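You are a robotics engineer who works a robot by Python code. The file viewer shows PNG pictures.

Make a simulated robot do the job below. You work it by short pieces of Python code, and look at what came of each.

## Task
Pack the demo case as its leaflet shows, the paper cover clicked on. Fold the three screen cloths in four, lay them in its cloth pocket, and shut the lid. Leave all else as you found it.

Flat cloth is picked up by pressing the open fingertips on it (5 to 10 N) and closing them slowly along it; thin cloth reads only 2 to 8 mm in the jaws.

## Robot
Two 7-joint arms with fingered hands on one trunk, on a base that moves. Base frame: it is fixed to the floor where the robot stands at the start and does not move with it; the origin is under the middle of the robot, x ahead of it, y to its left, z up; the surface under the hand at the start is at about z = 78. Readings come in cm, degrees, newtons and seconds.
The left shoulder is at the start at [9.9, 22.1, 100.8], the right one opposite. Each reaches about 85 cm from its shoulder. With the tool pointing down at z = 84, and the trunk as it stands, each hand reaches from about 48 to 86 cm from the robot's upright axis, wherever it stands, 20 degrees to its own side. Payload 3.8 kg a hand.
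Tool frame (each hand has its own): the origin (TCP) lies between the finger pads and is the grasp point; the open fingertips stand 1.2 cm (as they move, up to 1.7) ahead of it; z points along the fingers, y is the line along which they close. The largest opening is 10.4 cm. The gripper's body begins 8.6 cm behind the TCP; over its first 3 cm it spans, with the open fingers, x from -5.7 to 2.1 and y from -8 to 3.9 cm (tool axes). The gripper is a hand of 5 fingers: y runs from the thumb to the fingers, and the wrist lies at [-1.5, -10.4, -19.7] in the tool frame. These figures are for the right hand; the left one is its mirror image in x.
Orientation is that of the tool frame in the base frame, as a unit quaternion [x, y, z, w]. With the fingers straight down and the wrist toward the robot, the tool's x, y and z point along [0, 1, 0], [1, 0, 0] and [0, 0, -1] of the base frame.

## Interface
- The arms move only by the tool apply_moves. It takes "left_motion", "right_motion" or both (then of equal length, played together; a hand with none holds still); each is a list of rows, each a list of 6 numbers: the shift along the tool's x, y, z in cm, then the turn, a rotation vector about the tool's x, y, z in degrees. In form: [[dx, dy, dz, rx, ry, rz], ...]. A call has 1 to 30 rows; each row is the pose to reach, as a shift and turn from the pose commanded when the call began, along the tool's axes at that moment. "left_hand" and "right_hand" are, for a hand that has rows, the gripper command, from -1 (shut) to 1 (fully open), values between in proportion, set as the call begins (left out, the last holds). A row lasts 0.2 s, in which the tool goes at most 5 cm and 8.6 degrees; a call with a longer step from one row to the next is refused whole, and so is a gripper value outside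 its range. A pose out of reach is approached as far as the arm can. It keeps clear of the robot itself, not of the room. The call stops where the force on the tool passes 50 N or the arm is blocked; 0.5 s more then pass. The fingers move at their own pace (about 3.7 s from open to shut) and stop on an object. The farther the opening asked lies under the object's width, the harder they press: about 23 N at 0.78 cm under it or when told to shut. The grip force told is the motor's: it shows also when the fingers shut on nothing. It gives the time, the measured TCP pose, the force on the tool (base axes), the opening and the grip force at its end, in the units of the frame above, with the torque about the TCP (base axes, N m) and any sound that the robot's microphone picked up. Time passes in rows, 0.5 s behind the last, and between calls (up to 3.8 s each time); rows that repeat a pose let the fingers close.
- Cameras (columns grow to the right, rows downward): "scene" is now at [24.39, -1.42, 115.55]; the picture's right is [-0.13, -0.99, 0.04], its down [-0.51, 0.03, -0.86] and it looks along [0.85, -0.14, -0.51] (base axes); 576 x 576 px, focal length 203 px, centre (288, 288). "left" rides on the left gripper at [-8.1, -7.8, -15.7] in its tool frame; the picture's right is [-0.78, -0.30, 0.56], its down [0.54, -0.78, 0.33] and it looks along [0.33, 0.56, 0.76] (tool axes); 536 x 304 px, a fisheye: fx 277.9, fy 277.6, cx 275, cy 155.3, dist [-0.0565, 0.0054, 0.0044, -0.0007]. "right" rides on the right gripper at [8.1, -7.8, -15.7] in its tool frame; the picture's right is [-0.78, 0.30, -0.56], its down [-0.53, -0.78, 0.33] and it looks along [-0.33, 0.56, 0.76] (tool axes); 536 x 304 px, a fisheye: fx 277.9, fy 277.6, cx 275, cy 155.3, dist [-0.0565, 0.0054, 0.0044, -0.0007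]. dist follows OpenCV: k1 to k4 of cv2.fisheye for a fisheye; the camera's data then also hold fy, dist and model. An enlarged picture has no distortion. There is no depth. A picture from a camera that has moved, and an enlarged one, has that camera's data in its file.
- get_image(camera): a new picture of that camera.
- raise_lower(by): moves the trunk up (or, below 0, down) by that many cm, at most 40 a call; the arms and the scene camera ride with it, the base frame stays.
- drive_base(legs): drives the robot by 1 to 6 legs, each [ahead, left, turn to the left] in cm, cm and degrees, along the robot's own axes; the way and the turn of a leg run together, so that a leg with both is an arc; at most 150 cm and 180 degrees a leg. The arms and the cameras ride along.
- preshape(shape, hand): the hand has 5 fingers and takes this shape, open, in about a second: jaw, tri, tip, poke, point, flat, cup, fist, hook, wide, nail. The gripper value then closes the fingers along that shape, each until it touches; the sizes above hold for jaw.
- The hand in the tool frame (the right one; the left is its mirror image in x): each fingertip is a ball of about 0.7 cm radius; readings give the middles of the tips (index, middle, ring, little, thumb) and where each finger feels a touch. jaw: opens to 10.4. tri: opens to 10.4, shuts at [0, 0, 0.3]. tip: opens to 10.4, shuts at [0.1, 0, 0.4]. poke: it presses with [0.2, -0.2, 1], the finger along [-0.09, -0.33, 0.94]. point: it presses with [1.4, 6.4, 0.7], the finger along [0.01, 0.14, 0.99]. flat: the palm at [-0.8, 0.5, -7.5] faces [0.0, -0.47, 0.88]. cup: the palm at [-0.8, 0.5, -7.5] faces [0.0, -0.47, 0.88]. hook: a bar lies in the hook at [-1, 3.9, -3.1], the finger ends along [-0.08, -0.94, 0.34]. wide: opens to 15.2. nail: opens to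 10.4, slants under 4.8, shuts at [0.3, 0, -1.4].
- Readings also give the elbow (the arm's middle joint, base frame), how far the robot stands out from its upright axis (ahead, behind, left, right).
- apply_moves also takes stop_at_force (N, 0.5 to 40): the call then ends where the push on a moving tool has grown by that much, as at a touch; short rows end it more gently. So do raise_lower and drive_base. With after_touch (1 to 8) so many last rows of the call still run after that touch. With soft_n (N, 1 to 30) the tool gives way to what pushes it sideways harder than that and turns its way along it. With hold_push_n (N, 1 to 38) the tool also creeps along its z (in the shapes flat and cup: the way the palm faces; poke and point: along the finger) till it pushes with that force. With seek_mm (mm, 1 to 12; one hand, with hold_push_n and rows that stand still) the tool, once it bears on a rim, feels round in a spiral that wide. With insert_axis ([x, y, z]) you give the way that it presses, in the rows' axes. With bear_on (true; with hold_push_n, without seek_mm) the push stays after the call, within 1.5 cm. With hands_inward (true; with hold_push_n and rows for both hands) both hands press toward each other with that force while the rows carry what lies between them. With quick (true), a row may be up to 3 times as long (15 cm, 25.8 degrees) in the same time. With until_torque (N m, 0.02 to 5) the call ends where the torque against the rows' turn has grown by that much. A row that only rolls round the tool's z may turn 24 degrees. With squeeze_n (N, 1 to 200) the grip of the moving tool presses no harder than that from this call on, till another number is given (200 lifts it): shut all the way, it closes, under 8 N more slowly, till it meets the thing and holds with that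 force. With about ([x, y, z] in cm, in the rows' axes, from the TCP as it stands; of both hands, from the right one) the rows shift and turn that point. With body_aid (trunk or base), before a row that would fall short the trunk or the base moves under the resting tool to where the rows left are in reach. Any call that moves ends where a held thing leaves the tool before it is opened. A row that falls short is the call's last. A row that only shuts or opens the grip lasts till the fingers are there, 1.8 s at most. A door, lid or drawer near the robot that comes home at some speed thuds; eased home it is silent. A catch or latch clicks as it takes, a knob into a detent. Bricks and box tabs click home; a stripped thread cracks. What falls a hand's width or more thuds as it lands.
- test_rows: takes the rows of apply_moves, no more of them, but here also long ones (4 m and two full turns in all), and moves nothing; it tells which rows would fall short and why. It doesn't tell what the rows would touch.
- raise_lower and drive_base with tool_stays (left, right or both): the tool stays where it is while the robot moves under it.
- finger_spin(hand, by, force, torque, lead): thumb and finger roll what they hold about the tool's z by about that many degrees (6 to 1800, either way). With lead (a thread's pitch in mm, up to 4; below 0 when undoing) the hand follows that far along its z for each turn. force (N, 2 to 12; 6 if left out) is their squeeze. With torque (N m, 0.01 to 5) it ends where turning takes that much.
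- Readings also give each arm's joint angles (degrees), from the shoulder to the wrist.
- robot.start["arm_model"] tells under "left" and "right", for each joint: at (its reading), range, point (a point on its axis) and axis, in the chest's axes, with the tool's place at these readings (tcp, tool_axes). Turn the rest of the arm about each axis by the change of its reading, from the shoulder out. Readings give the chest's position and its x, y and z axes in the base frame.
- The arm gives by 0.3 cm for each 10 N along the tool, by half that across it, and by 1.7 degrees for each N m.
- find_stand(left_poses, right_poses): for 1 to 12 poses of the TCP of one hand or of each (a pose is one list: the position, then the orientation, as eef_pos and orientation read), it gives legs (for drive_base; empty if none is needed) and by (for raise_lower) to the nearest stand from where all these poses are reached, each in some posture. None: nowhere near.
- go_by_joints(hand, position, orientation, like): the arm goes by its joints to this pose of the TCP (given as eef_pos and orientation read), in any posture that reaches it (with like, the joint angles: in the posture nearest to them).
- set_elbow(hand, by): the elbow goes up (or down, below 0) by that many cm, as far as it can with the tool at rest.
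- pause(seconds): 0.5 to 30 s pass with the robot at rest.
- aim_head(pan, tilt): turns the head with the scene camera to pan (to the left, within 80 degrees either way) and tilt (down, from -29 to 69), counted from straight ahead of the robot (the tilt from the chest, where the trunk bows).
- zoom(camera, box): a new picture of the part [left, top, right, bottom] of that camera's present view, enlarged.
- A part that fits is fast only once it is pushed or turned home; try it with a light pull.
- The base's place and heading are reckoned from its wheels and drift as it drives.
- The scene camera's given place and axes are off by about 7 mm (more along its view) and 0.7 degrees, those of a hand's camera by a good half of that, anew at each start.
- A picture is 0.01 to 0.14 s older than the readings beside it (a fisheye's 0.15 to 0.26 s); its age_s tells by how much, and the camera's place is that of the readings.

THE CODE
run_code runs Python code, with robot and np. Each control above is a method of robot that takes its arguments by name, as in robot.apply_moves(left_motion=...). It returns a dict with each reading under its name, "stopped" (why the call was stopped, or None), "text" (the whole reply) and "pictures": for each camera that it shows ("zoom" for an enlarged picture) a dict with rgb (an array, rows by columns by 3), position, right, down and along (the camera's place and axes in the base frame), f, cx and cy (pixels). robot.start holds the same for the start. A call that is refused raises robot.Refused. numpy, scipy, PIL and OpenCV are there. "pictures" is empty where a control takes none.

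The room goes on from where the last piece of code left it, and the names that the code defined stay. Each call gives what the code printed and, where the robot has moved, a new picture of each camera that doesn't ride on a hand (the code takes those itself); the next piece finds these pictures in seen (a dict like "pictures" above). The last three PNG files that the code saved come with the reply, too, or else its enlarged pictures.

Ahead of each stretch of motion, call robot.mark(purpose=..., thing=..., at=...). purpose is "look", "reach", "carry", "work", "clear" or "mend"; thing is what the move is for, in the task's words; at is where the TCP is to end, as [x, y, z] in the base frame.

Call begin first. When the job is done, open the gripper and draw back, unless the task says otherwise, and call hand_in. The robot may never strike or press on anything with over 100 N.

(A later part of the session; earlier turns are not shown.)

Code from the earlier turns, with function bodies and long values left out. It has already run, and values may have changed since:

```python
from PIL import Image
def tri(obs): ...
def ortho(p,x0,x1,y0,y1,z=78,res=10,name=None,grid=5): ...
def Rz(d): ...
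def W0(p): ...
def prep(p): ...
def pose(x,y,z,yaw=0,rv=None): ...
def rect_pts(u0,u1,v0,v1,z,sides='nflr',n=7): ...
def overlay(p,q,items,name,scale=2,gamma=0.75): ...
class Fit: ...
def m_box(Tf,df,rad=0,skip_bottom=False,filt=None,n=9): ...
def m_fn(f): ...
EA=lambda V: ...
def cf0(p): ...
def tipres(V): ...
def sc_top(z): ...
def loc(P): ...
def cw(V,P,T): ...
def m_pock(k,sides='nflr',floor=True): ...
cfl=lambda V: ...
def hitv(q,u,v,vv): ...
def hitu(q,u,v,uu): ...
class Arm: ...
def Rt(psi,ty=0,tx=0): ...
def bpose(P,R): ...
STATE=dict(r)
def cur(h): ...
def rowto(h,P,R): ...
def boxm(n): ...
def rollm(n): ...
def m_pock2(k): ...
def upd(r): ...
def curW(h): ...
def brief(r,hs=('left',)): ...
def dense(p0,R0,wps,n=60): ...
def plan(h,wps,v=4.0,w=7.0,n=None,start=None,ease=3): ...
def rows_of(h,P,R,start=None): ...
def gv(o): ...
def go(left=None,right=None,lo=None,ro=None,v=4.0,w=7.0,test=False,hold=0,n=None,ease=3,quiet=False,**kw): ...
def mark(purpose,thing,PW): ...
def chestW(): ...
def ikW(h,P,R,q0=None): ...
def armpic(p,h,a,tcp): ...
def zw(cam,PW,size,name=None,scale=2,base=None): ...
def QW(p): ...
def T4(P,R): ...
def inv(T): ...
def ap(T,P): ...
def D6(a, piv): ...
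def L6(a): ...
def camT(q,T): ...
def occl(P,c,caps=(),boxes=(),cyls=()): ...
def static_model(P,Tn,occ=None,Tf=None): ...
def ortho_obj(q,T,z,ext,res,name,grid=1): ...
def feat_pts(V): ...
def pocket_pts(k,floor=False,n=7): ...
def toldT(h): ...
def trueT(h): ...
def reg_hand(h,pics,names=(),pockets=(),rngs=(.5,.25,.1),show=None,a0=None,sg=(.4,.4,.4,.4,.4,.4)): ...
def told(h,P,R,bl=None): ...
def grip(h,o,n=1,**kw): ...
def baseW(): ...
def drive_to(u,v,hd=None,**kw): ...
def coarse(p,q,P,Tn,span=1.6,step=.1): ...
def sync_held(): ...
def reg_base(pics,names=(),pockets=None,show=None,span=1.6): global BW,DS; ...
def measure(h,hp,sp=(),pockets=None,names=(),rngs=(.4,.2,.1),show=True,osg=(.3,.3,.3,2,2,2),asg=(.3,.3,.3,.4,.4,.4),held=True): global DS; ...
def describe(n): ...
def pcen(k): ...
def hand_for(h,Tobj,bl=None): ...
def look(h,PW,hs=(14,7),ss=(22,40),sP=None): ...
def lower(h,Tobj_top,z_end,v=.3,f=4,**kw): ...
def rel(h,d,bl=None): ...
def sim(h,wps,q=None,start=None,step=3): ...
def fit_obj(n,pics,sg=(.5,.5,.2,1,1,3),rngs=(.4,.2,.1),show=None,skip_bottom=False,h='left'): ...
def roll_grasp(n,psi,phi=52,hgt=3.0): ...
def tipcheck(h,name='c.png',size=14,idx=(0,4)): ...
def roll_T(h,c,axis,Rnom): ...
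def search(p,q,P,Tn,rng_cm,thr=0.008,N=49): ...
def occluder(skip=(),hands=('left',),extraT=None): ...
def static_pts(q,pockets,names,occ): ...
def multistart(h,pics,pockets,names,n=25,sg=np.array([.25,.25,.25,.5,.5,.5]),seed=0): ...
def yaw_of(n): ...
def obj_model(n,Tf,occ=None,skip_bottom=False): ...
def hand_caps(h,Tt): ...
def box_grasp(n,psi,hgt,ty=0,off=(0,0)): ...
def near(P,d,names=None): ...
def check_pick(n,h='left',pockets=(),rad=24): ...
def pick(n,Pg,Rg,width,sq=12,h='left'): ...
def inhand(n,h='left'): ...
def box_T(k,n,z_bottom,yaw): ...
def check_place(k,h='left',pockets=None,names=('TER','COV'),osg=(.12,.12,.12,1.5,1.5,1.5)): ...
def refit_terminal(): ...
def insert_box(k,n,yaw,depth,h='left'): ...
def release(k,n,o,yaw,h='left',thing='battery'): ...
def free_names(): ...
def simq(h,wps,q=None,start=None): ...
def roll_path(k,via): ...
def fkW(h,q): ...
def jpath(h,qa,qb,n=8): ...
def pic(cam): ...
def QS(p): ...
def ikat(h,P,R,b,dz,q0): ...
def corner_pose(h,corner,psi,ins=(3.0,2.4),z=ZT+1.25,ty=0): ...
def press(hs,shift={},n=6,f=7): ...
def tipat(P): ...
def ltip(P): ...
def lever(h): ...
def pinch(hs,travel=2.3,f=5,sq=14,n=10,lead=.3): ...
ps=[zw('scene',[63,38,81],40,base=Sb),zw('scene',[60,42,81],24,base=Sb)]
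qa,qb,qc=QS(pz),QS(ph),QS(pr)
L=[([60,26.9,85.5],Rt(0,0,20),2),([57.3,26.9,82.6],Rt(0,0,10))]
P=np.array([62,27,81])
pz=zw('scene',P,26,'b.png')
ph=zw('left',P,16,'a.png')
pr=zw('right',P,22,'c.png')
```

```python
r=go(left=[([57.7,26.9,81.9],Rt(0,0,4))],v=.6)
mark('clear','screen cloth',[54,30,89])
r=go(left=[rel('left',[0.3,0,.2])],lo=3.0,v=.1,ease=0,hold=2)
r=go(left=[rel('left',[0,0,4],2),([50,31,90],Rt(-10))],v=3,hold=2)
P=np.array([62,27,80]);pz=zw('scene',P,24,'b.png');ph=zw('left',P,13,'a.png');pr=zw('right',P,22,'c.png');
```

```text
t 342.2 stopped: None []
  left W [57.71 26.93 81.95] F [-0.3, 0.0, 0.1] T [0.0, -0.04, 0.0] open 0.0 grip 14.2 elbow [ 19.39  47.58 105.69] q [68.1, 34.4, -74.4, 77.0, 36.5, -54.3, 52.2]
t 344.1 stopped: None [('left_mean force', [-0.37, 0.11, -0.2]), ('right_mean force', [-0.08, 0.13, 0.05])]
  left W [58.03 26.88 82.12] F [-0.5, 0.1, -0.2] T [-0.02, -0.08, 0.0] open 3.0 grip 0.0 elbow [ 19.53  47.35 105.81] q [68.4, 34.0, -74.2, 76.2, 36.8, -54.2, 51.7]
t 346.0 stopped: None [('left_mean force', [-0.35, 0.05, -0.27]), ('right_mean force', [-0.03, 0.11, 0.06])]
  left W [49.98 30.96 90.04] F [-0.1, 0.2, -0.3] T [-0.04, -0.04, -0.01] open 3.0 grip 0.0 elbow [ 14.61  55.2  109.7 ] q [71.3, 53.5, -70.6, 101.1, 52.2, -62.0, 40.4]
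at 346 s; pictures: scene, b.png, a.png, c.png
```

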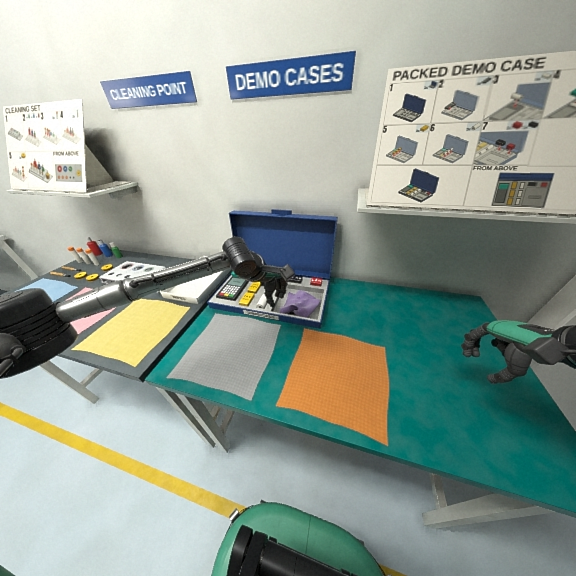

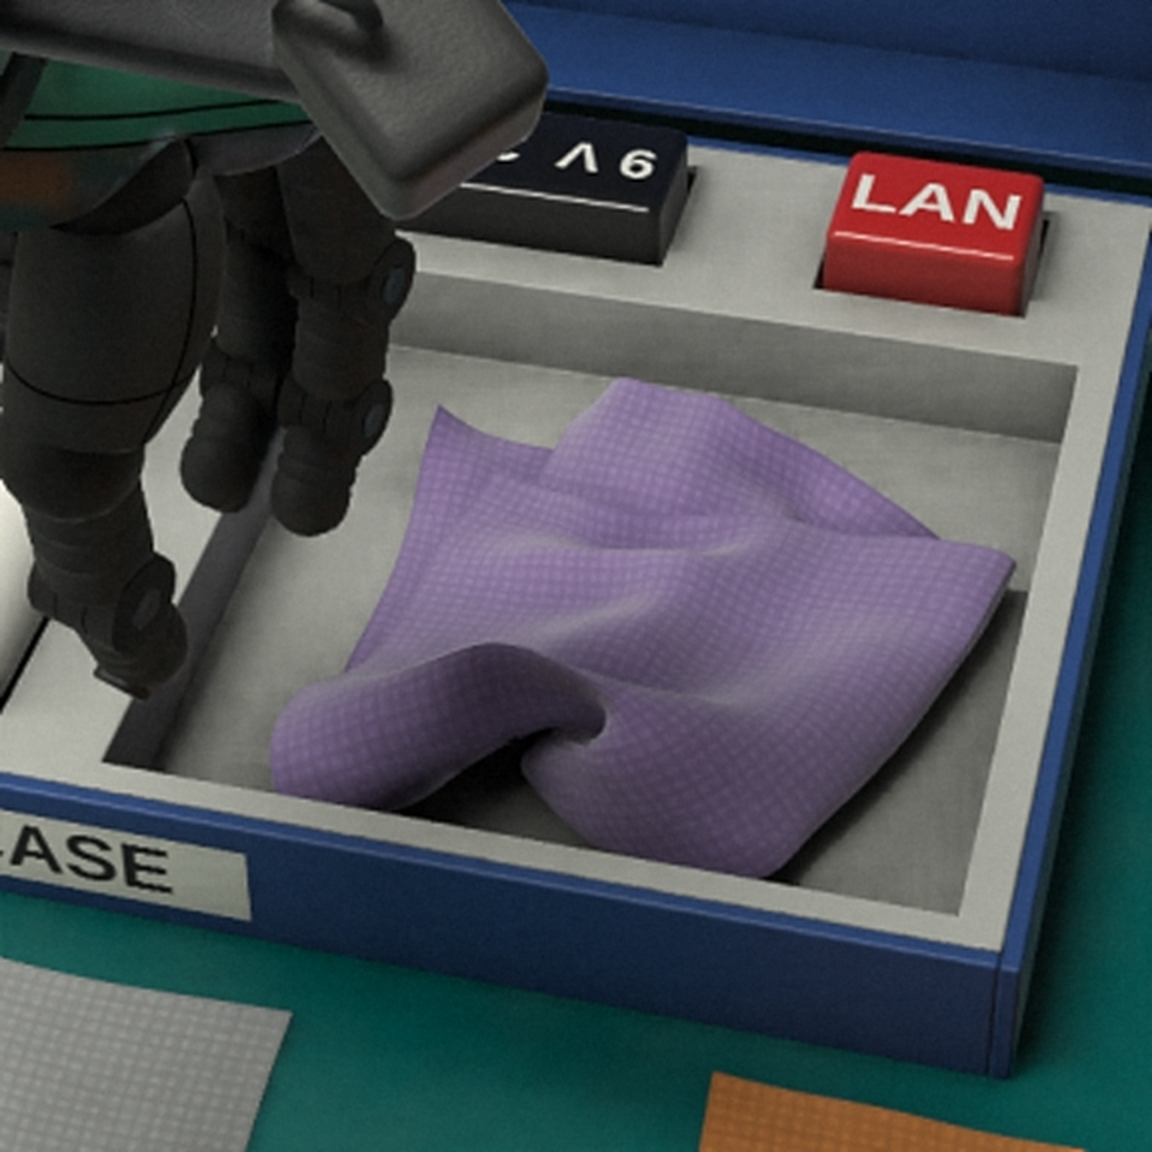

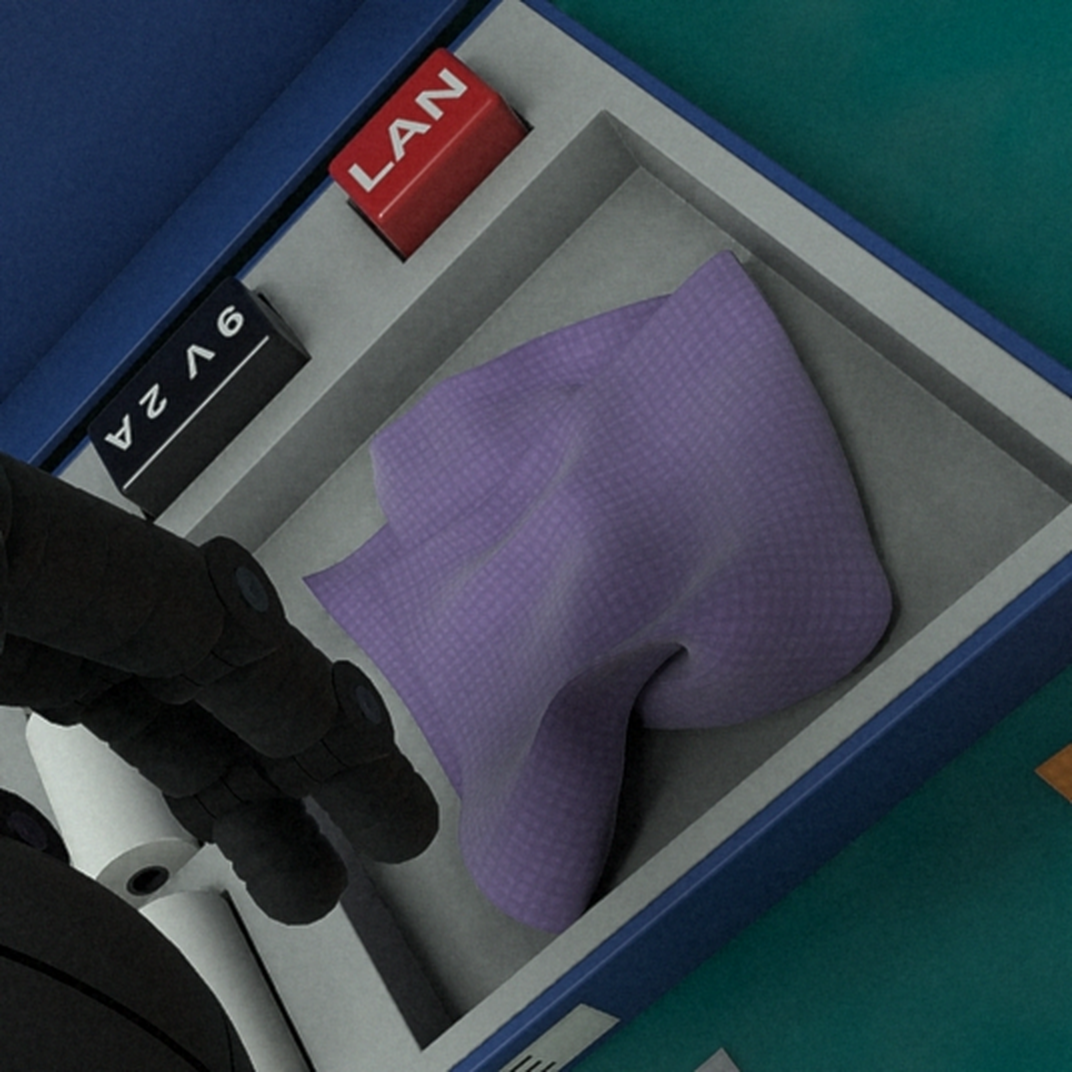

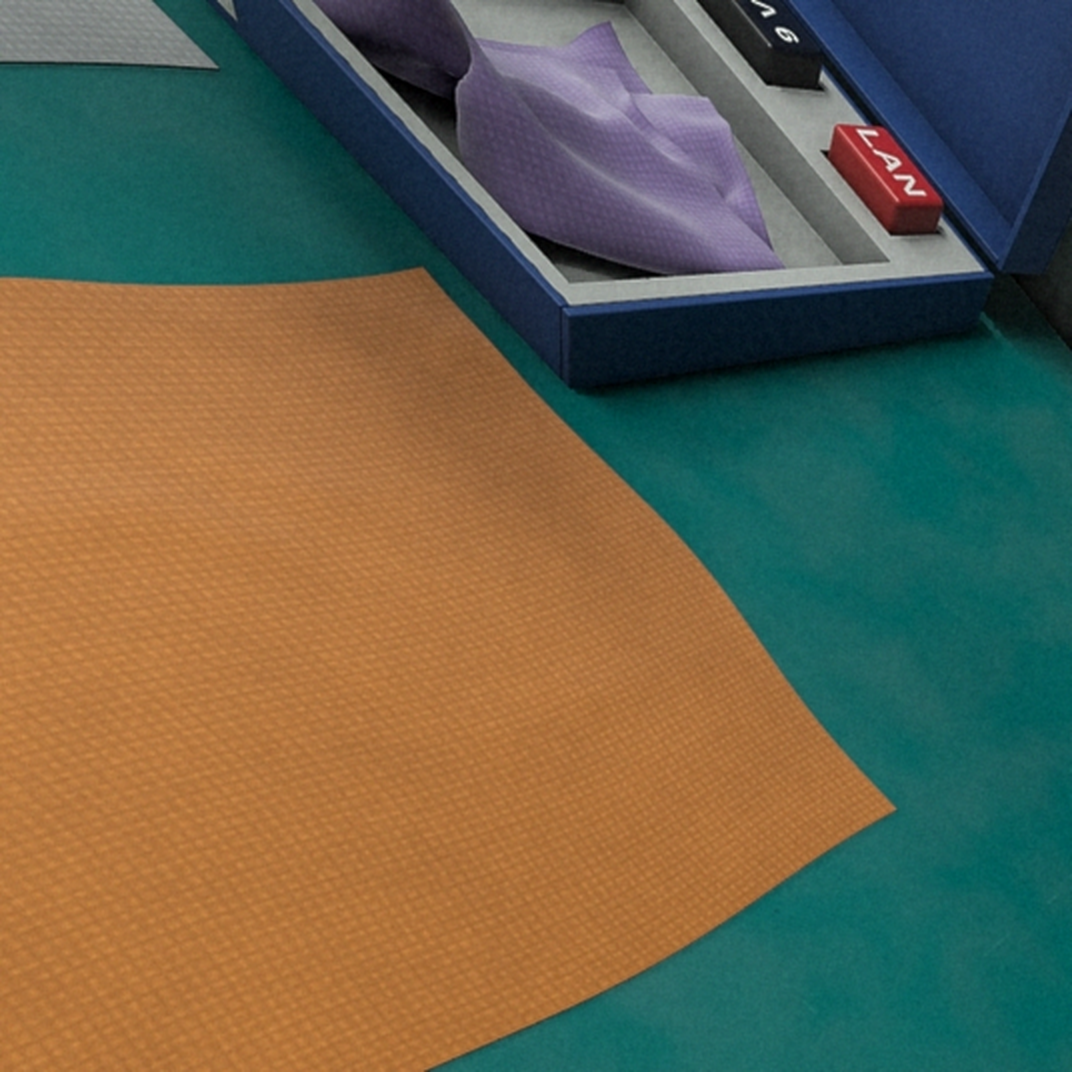

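```python
a_=ortho(QS(pz),51,73,16,37,79.6,26,None,1);b_=ortho(QS(ph),51,73,16,37,79.6,26,None,1)
def orthog(p,u0,u1,v0,v1,z,res,grid=2):
    ortho(QS(p),u0,u1,v0,v1,z,res,'_t.png',grid);return np.array(Image.open('_t.png'))
Image.fromarray(np.hstack([orthog(pz,51,73,16,37,79.6,30),orthog(ph,51,73,16,37,79.6,30)])).save('a.png')
qa,qb,qc=QS(pz),QS(ph),QS(pr)
for nm,o in [('left corner',[(qa,440,404),(qb,303,578),(qc,609,22)]),('right corner',[(qa,1013,560),(qb,728,251)]),('kink',[(qa,604,722),(qb,686,650),(qc,468,66)]),('hump',[(qa,495,644),(qb,562,695)]),('third',[(qa,620,380),(qb,374,440),(qc,708,97)])]:
    X,e=tri([(q,a/2,b/2) for q,a,b in o]);print(nm,X.round(1),np.round(e,2))
```

```text
left corner [67.1 31.9 79.6] [0.11 0.21 0.17]
right corner [64.  19.1 80.4] [0.05 0.05]
kink [56.  25.6 82. ] [0.1  0.16 0.23]
hump [56.  27.7 83.4] [0. 0.]
third [68.8 28.2 79.7] [0.16 0.25 0.27]
at 346 s; pictures: _t.png, a.png
```

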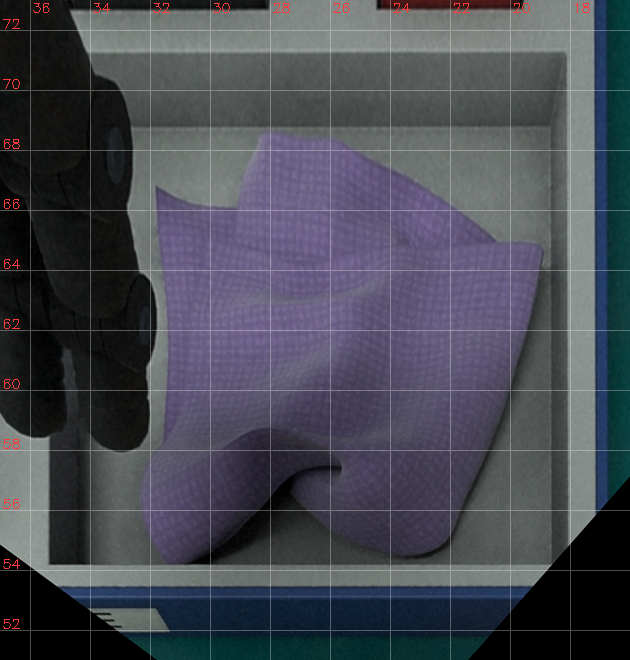

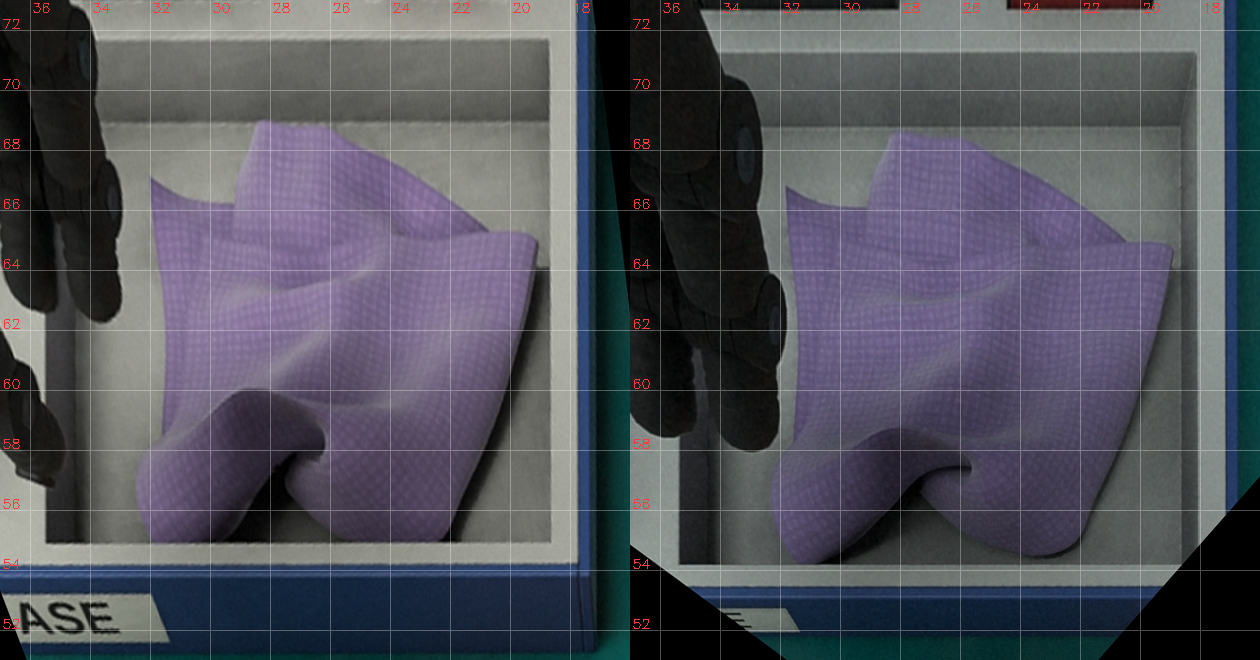

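```python
zw('scene',[65.5,29.5,79.5],9.5,'a.png');zw('left',[65.5,29.5,79.5],6,'b.png');zw('right',[64,27,80],10,'c.png');
```

```text
at 346 s; pictures: a.png, b.png, c.png
```

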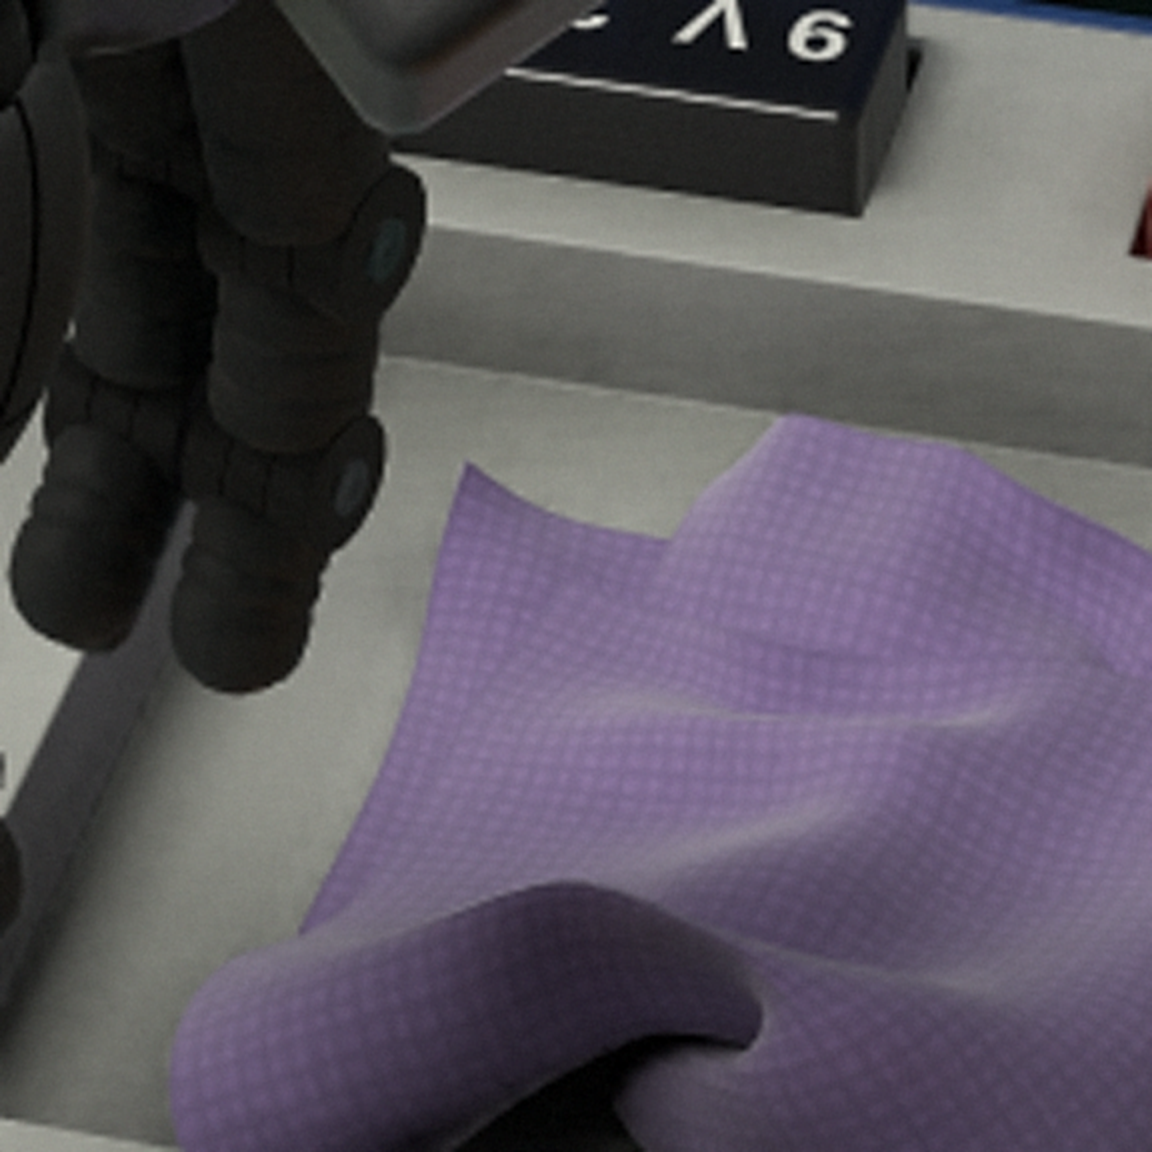

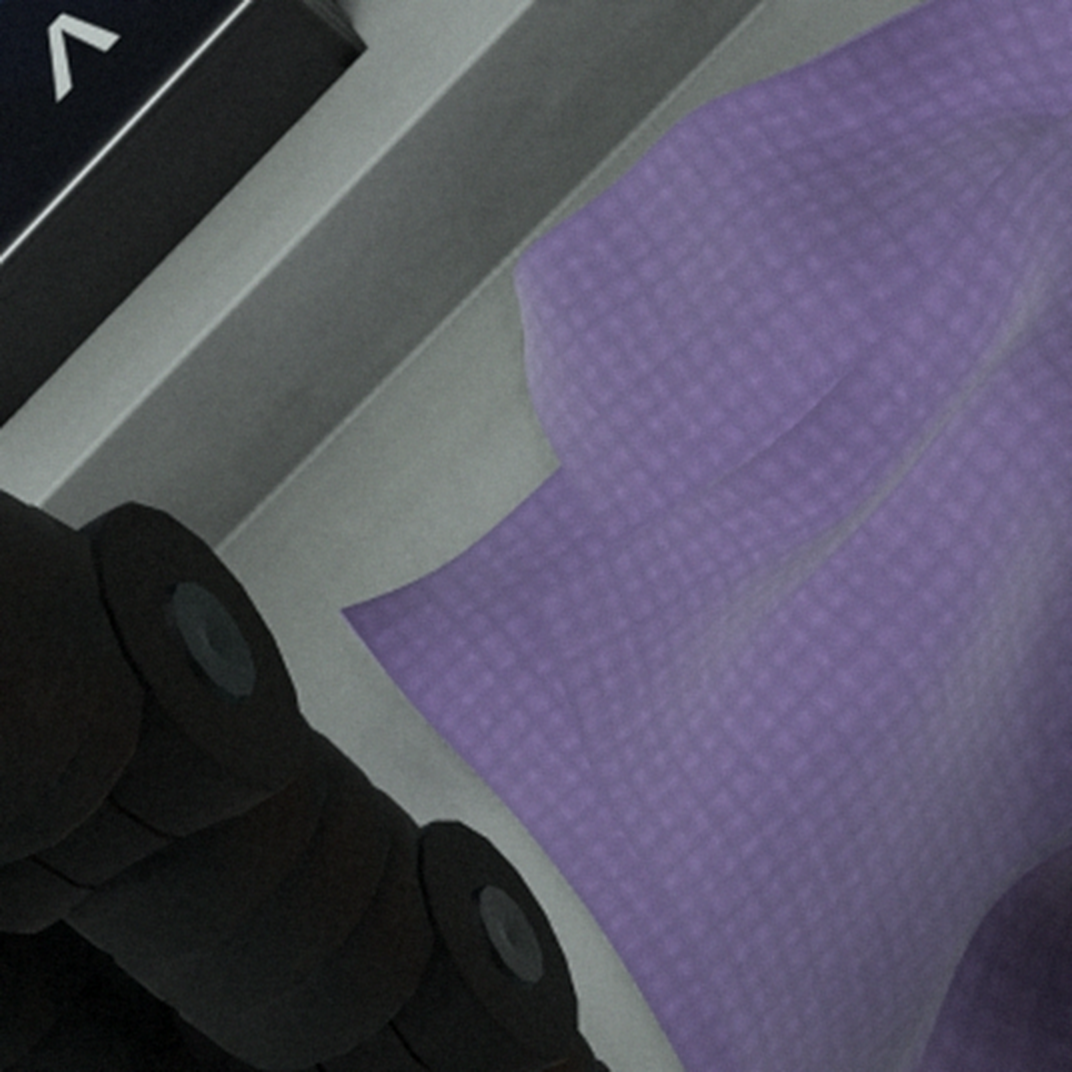

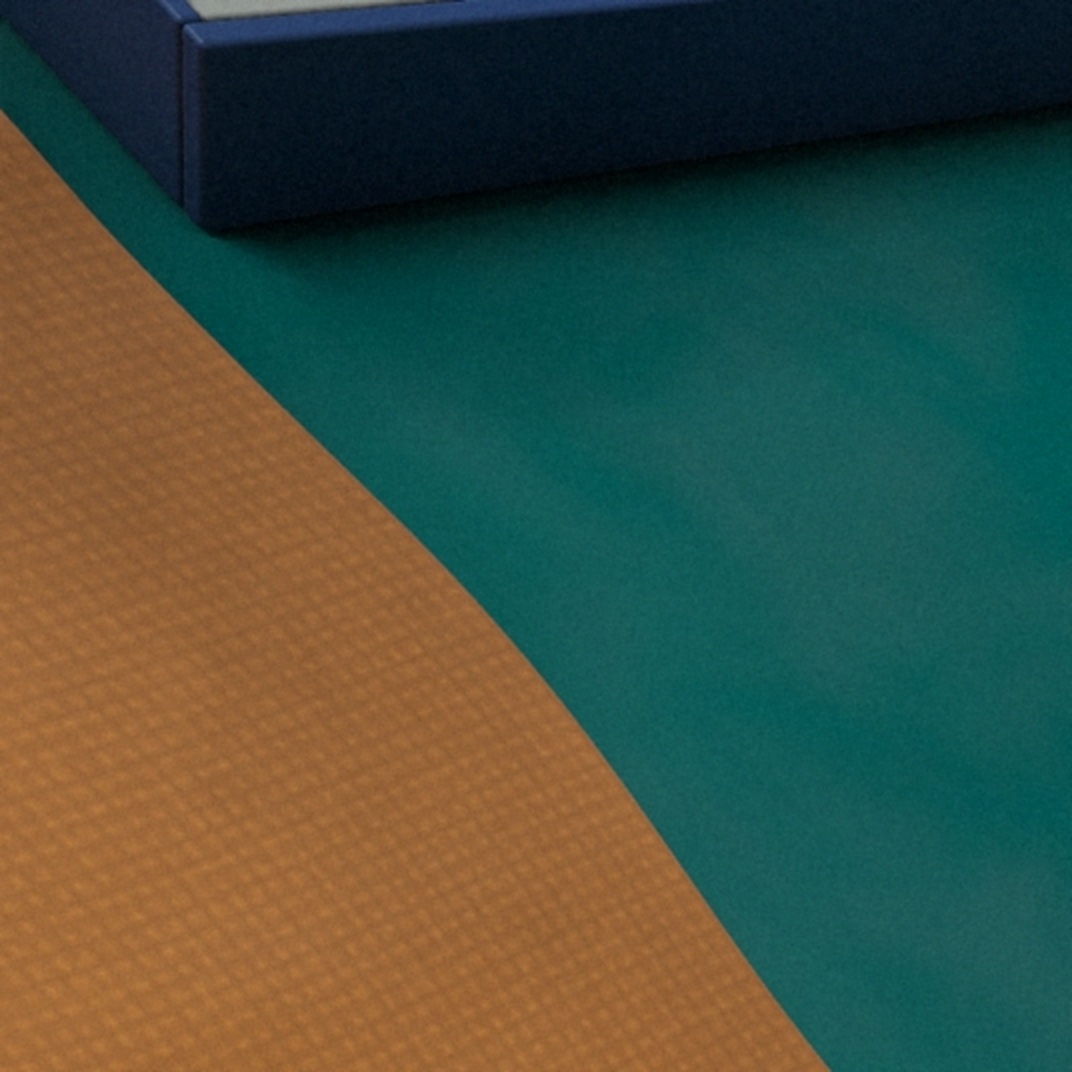

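```python
from PIL import Image
p=pic('scene')
Image.fromarray(p['rgb']).resize((1152,1152),Image.LANCZOS).save('a.png')
z=zw('scene',[61,27,80],26,'b.png')
pl=pic('left')
Image.fromarray(pl['rgb']).resize((1072,608),Image.LANCZOS).save('c.png')
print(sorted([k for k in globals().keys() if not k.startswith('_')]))
```

```text
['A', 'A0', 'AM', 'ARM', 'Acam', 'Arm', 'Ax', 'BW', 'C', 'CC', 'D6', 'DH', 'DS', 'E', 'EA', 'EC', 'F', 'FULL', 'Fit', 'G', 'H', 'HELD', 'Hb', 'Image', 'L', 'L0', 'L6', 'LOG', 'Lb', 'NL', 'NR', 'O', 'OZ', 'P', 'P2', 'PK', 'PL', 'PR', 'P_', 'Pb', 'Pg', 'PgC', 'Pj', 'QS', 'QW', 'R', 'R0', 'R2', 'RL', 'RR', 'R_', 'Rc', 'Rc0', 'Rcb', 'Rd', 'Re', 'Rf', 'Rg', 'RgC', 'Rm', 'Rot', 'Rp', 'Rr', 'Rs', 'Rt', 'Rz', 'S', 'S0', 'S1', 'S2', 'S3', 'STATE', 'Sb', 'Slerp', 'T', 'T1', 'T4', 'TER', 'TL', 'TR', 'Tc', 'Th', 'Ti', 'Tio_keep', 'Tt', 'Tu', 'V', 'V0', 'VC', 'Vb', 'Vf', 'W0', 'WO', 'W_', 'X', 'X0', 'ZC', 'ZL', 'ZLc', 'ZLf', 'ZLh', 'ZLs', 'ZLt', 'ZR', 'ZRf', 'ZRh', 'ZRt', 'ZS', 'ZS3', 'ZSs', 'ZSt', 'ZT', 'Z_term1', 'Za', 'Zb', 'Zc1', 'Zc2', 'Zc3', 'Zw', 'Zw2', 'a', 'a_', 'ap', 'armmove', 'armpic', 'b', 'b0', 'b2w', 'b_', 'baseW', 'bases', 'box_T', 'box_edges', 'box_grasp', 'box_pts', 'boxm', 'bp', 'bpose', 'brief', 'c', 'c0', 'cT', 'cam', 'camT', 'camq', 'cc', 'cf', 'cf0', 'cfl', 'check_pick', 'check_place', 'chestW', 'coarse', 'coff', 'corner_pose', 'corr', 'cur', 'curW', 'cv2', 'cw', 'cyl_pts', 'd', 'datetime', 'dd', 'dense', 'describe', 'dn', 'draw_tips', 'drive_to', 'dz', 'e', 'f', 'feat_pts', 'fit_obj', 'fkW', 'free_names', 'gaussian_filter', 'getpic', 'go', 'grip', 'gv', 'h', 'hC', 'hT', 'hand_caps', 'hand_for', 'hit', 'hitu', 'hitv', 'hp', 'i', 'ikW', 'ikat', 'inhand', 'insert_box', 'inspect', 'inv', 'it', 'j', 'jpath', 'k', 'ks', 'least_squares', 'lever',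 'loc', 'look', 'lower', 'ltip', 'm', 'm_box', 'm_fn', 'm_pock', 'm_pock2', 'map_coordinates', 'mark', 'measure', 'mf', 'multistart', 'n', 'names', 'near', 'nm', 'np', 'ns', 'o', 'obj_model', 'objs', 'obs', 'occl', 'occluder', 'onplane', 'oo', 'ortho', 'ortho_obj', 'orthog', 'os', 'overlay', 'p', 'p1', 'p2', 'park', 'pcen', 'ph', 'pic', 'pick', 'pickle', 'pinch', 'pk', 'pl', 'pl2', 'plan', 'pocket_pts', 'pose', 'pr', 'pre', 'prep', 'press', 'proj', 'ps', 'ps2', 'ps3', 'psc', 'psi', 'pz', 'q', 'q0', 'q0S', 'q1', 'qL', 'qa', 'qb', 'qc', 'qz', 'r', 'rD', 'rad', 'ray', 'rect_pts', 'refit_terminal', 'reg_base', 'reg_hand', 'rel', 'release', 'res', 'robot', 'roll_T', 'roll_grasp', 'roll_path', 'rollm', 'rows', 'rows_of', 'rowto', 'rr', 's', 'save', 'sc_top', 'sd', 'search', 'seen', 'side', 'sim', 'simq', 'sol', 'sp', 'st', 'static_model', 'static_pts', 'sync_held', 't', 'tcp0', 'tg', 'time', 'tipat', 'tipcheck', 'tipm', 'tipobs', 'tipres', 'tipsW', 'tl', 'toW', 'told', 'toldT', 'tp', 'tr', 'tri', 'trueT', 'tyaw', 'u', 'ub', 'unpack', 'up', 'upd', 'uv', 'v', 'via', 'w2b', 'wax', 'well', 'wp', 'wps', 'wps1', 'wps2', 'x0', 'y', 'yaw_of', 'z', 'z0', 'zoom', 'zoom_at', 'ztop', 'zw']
at 346 s; pictures: a.png, b.png, c.png
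```

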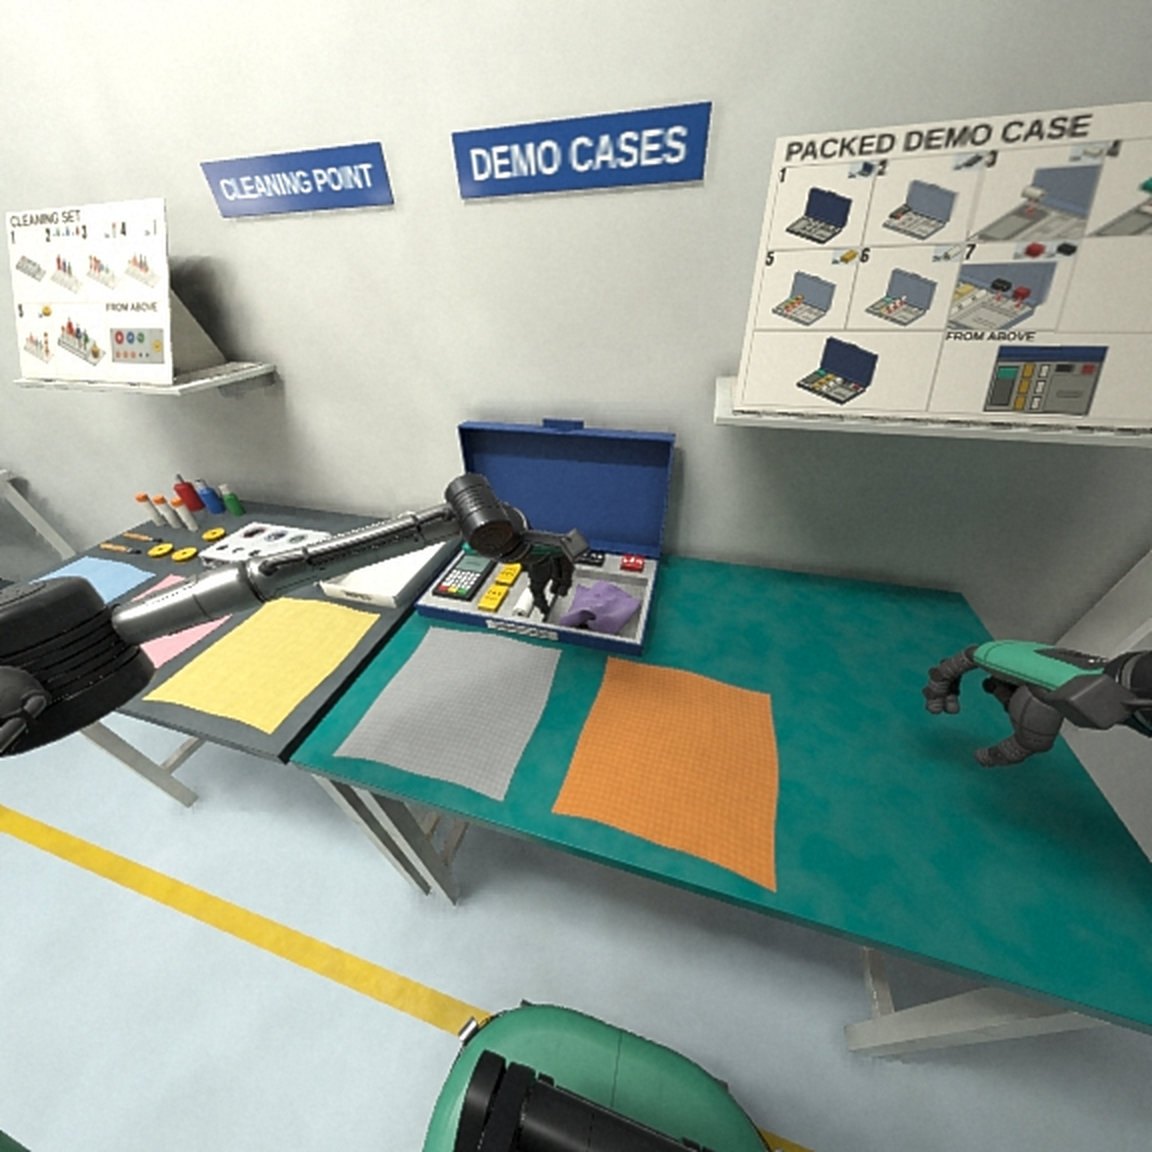

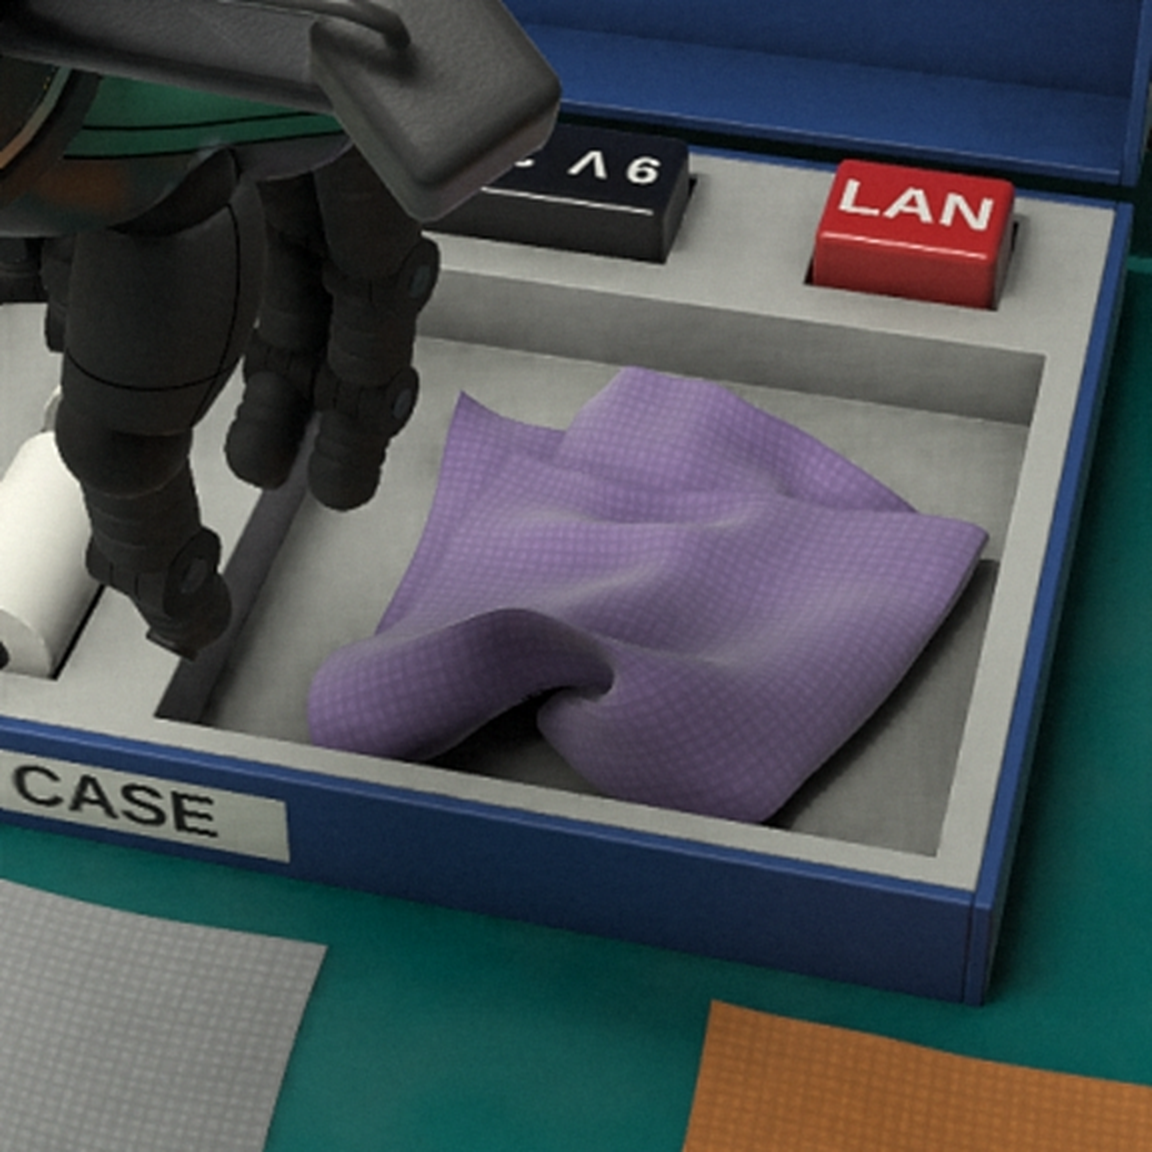

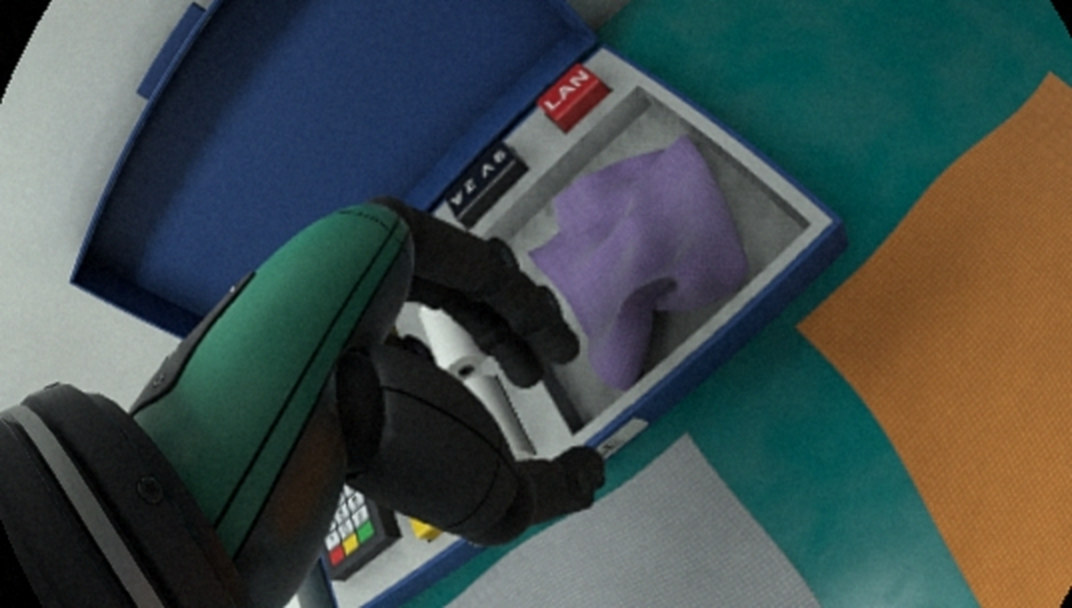

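```python
z1=zw('scene',[65,30,79.5],11,'a.png')
z2=zw('left',[64,29,79.5],14,'b.png')
z3=zw('left',[61,27,79.5],22,None)
ortho(QS(z3),52,72,17,37,79.5,45,'c.png',2)
print(STATE.keys())
print(STATE['left_joint angles'],STATE['right_joint angles'])
print(STATE['left_fingertips'],curW('left'))
```

```text
dict_keys(['stopped', 'text', 't', 'left_eef_pos', 'left_orientation', 'left_force', 'left_ft_torque', 'left_opening', 'left_finger_force', 'left_shape', 'left_fingertips', 'left_joint angles', 'left_elbow', 'right_eef_pos', 'right_orientation', 'right_force', 'right_ft_torque', 'right_opening', 'right_finger_force', 'right_shape', 'right_fingertips', 'right_joint angles', 'right_elbow', 'trunk travel left (down, up)', 'robot x, y, heading', 'stands out', 'chest position', 'chest axes', 'head pan, tilt', 'pictures', "left joints allow a turn about the tool's z of", "right joints allow a turn about the tool's z of", 'left_mean force', 'left_touch', 'right_mean force', 'heard', 'stopped in row 8 (left hand)', 'stopped in row 10 (left hand)', 'right_touch', 'stopped in row 1 (left hand)', 'stopped in row 6 (right hand)', 'stopped in row 9 (left hand)'])
[71.3, 53.5, -70.6, 101.1, 52.2, -62.0, 40.4] [54.3, 81.9, -55.4, 123.2, 63.6, -54.3, 30.7]
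[[-0.93, 2.2, 0.42], [0.89, 2.17, 0.41], [2.48, -0.68, -5.54], [3.77, -0.81, -6.16], [0.0, -2.3, 0.26]] (array([49.98, 30.96, 90.04]), array([[ 0.17,  0.99, -0.  ],
       [ 0.99, -0.17,  0.  ],
       [ 0.  , -0.  , -1.  ]]))
at 346 s; pictures: a.png, b.png, c.png
```

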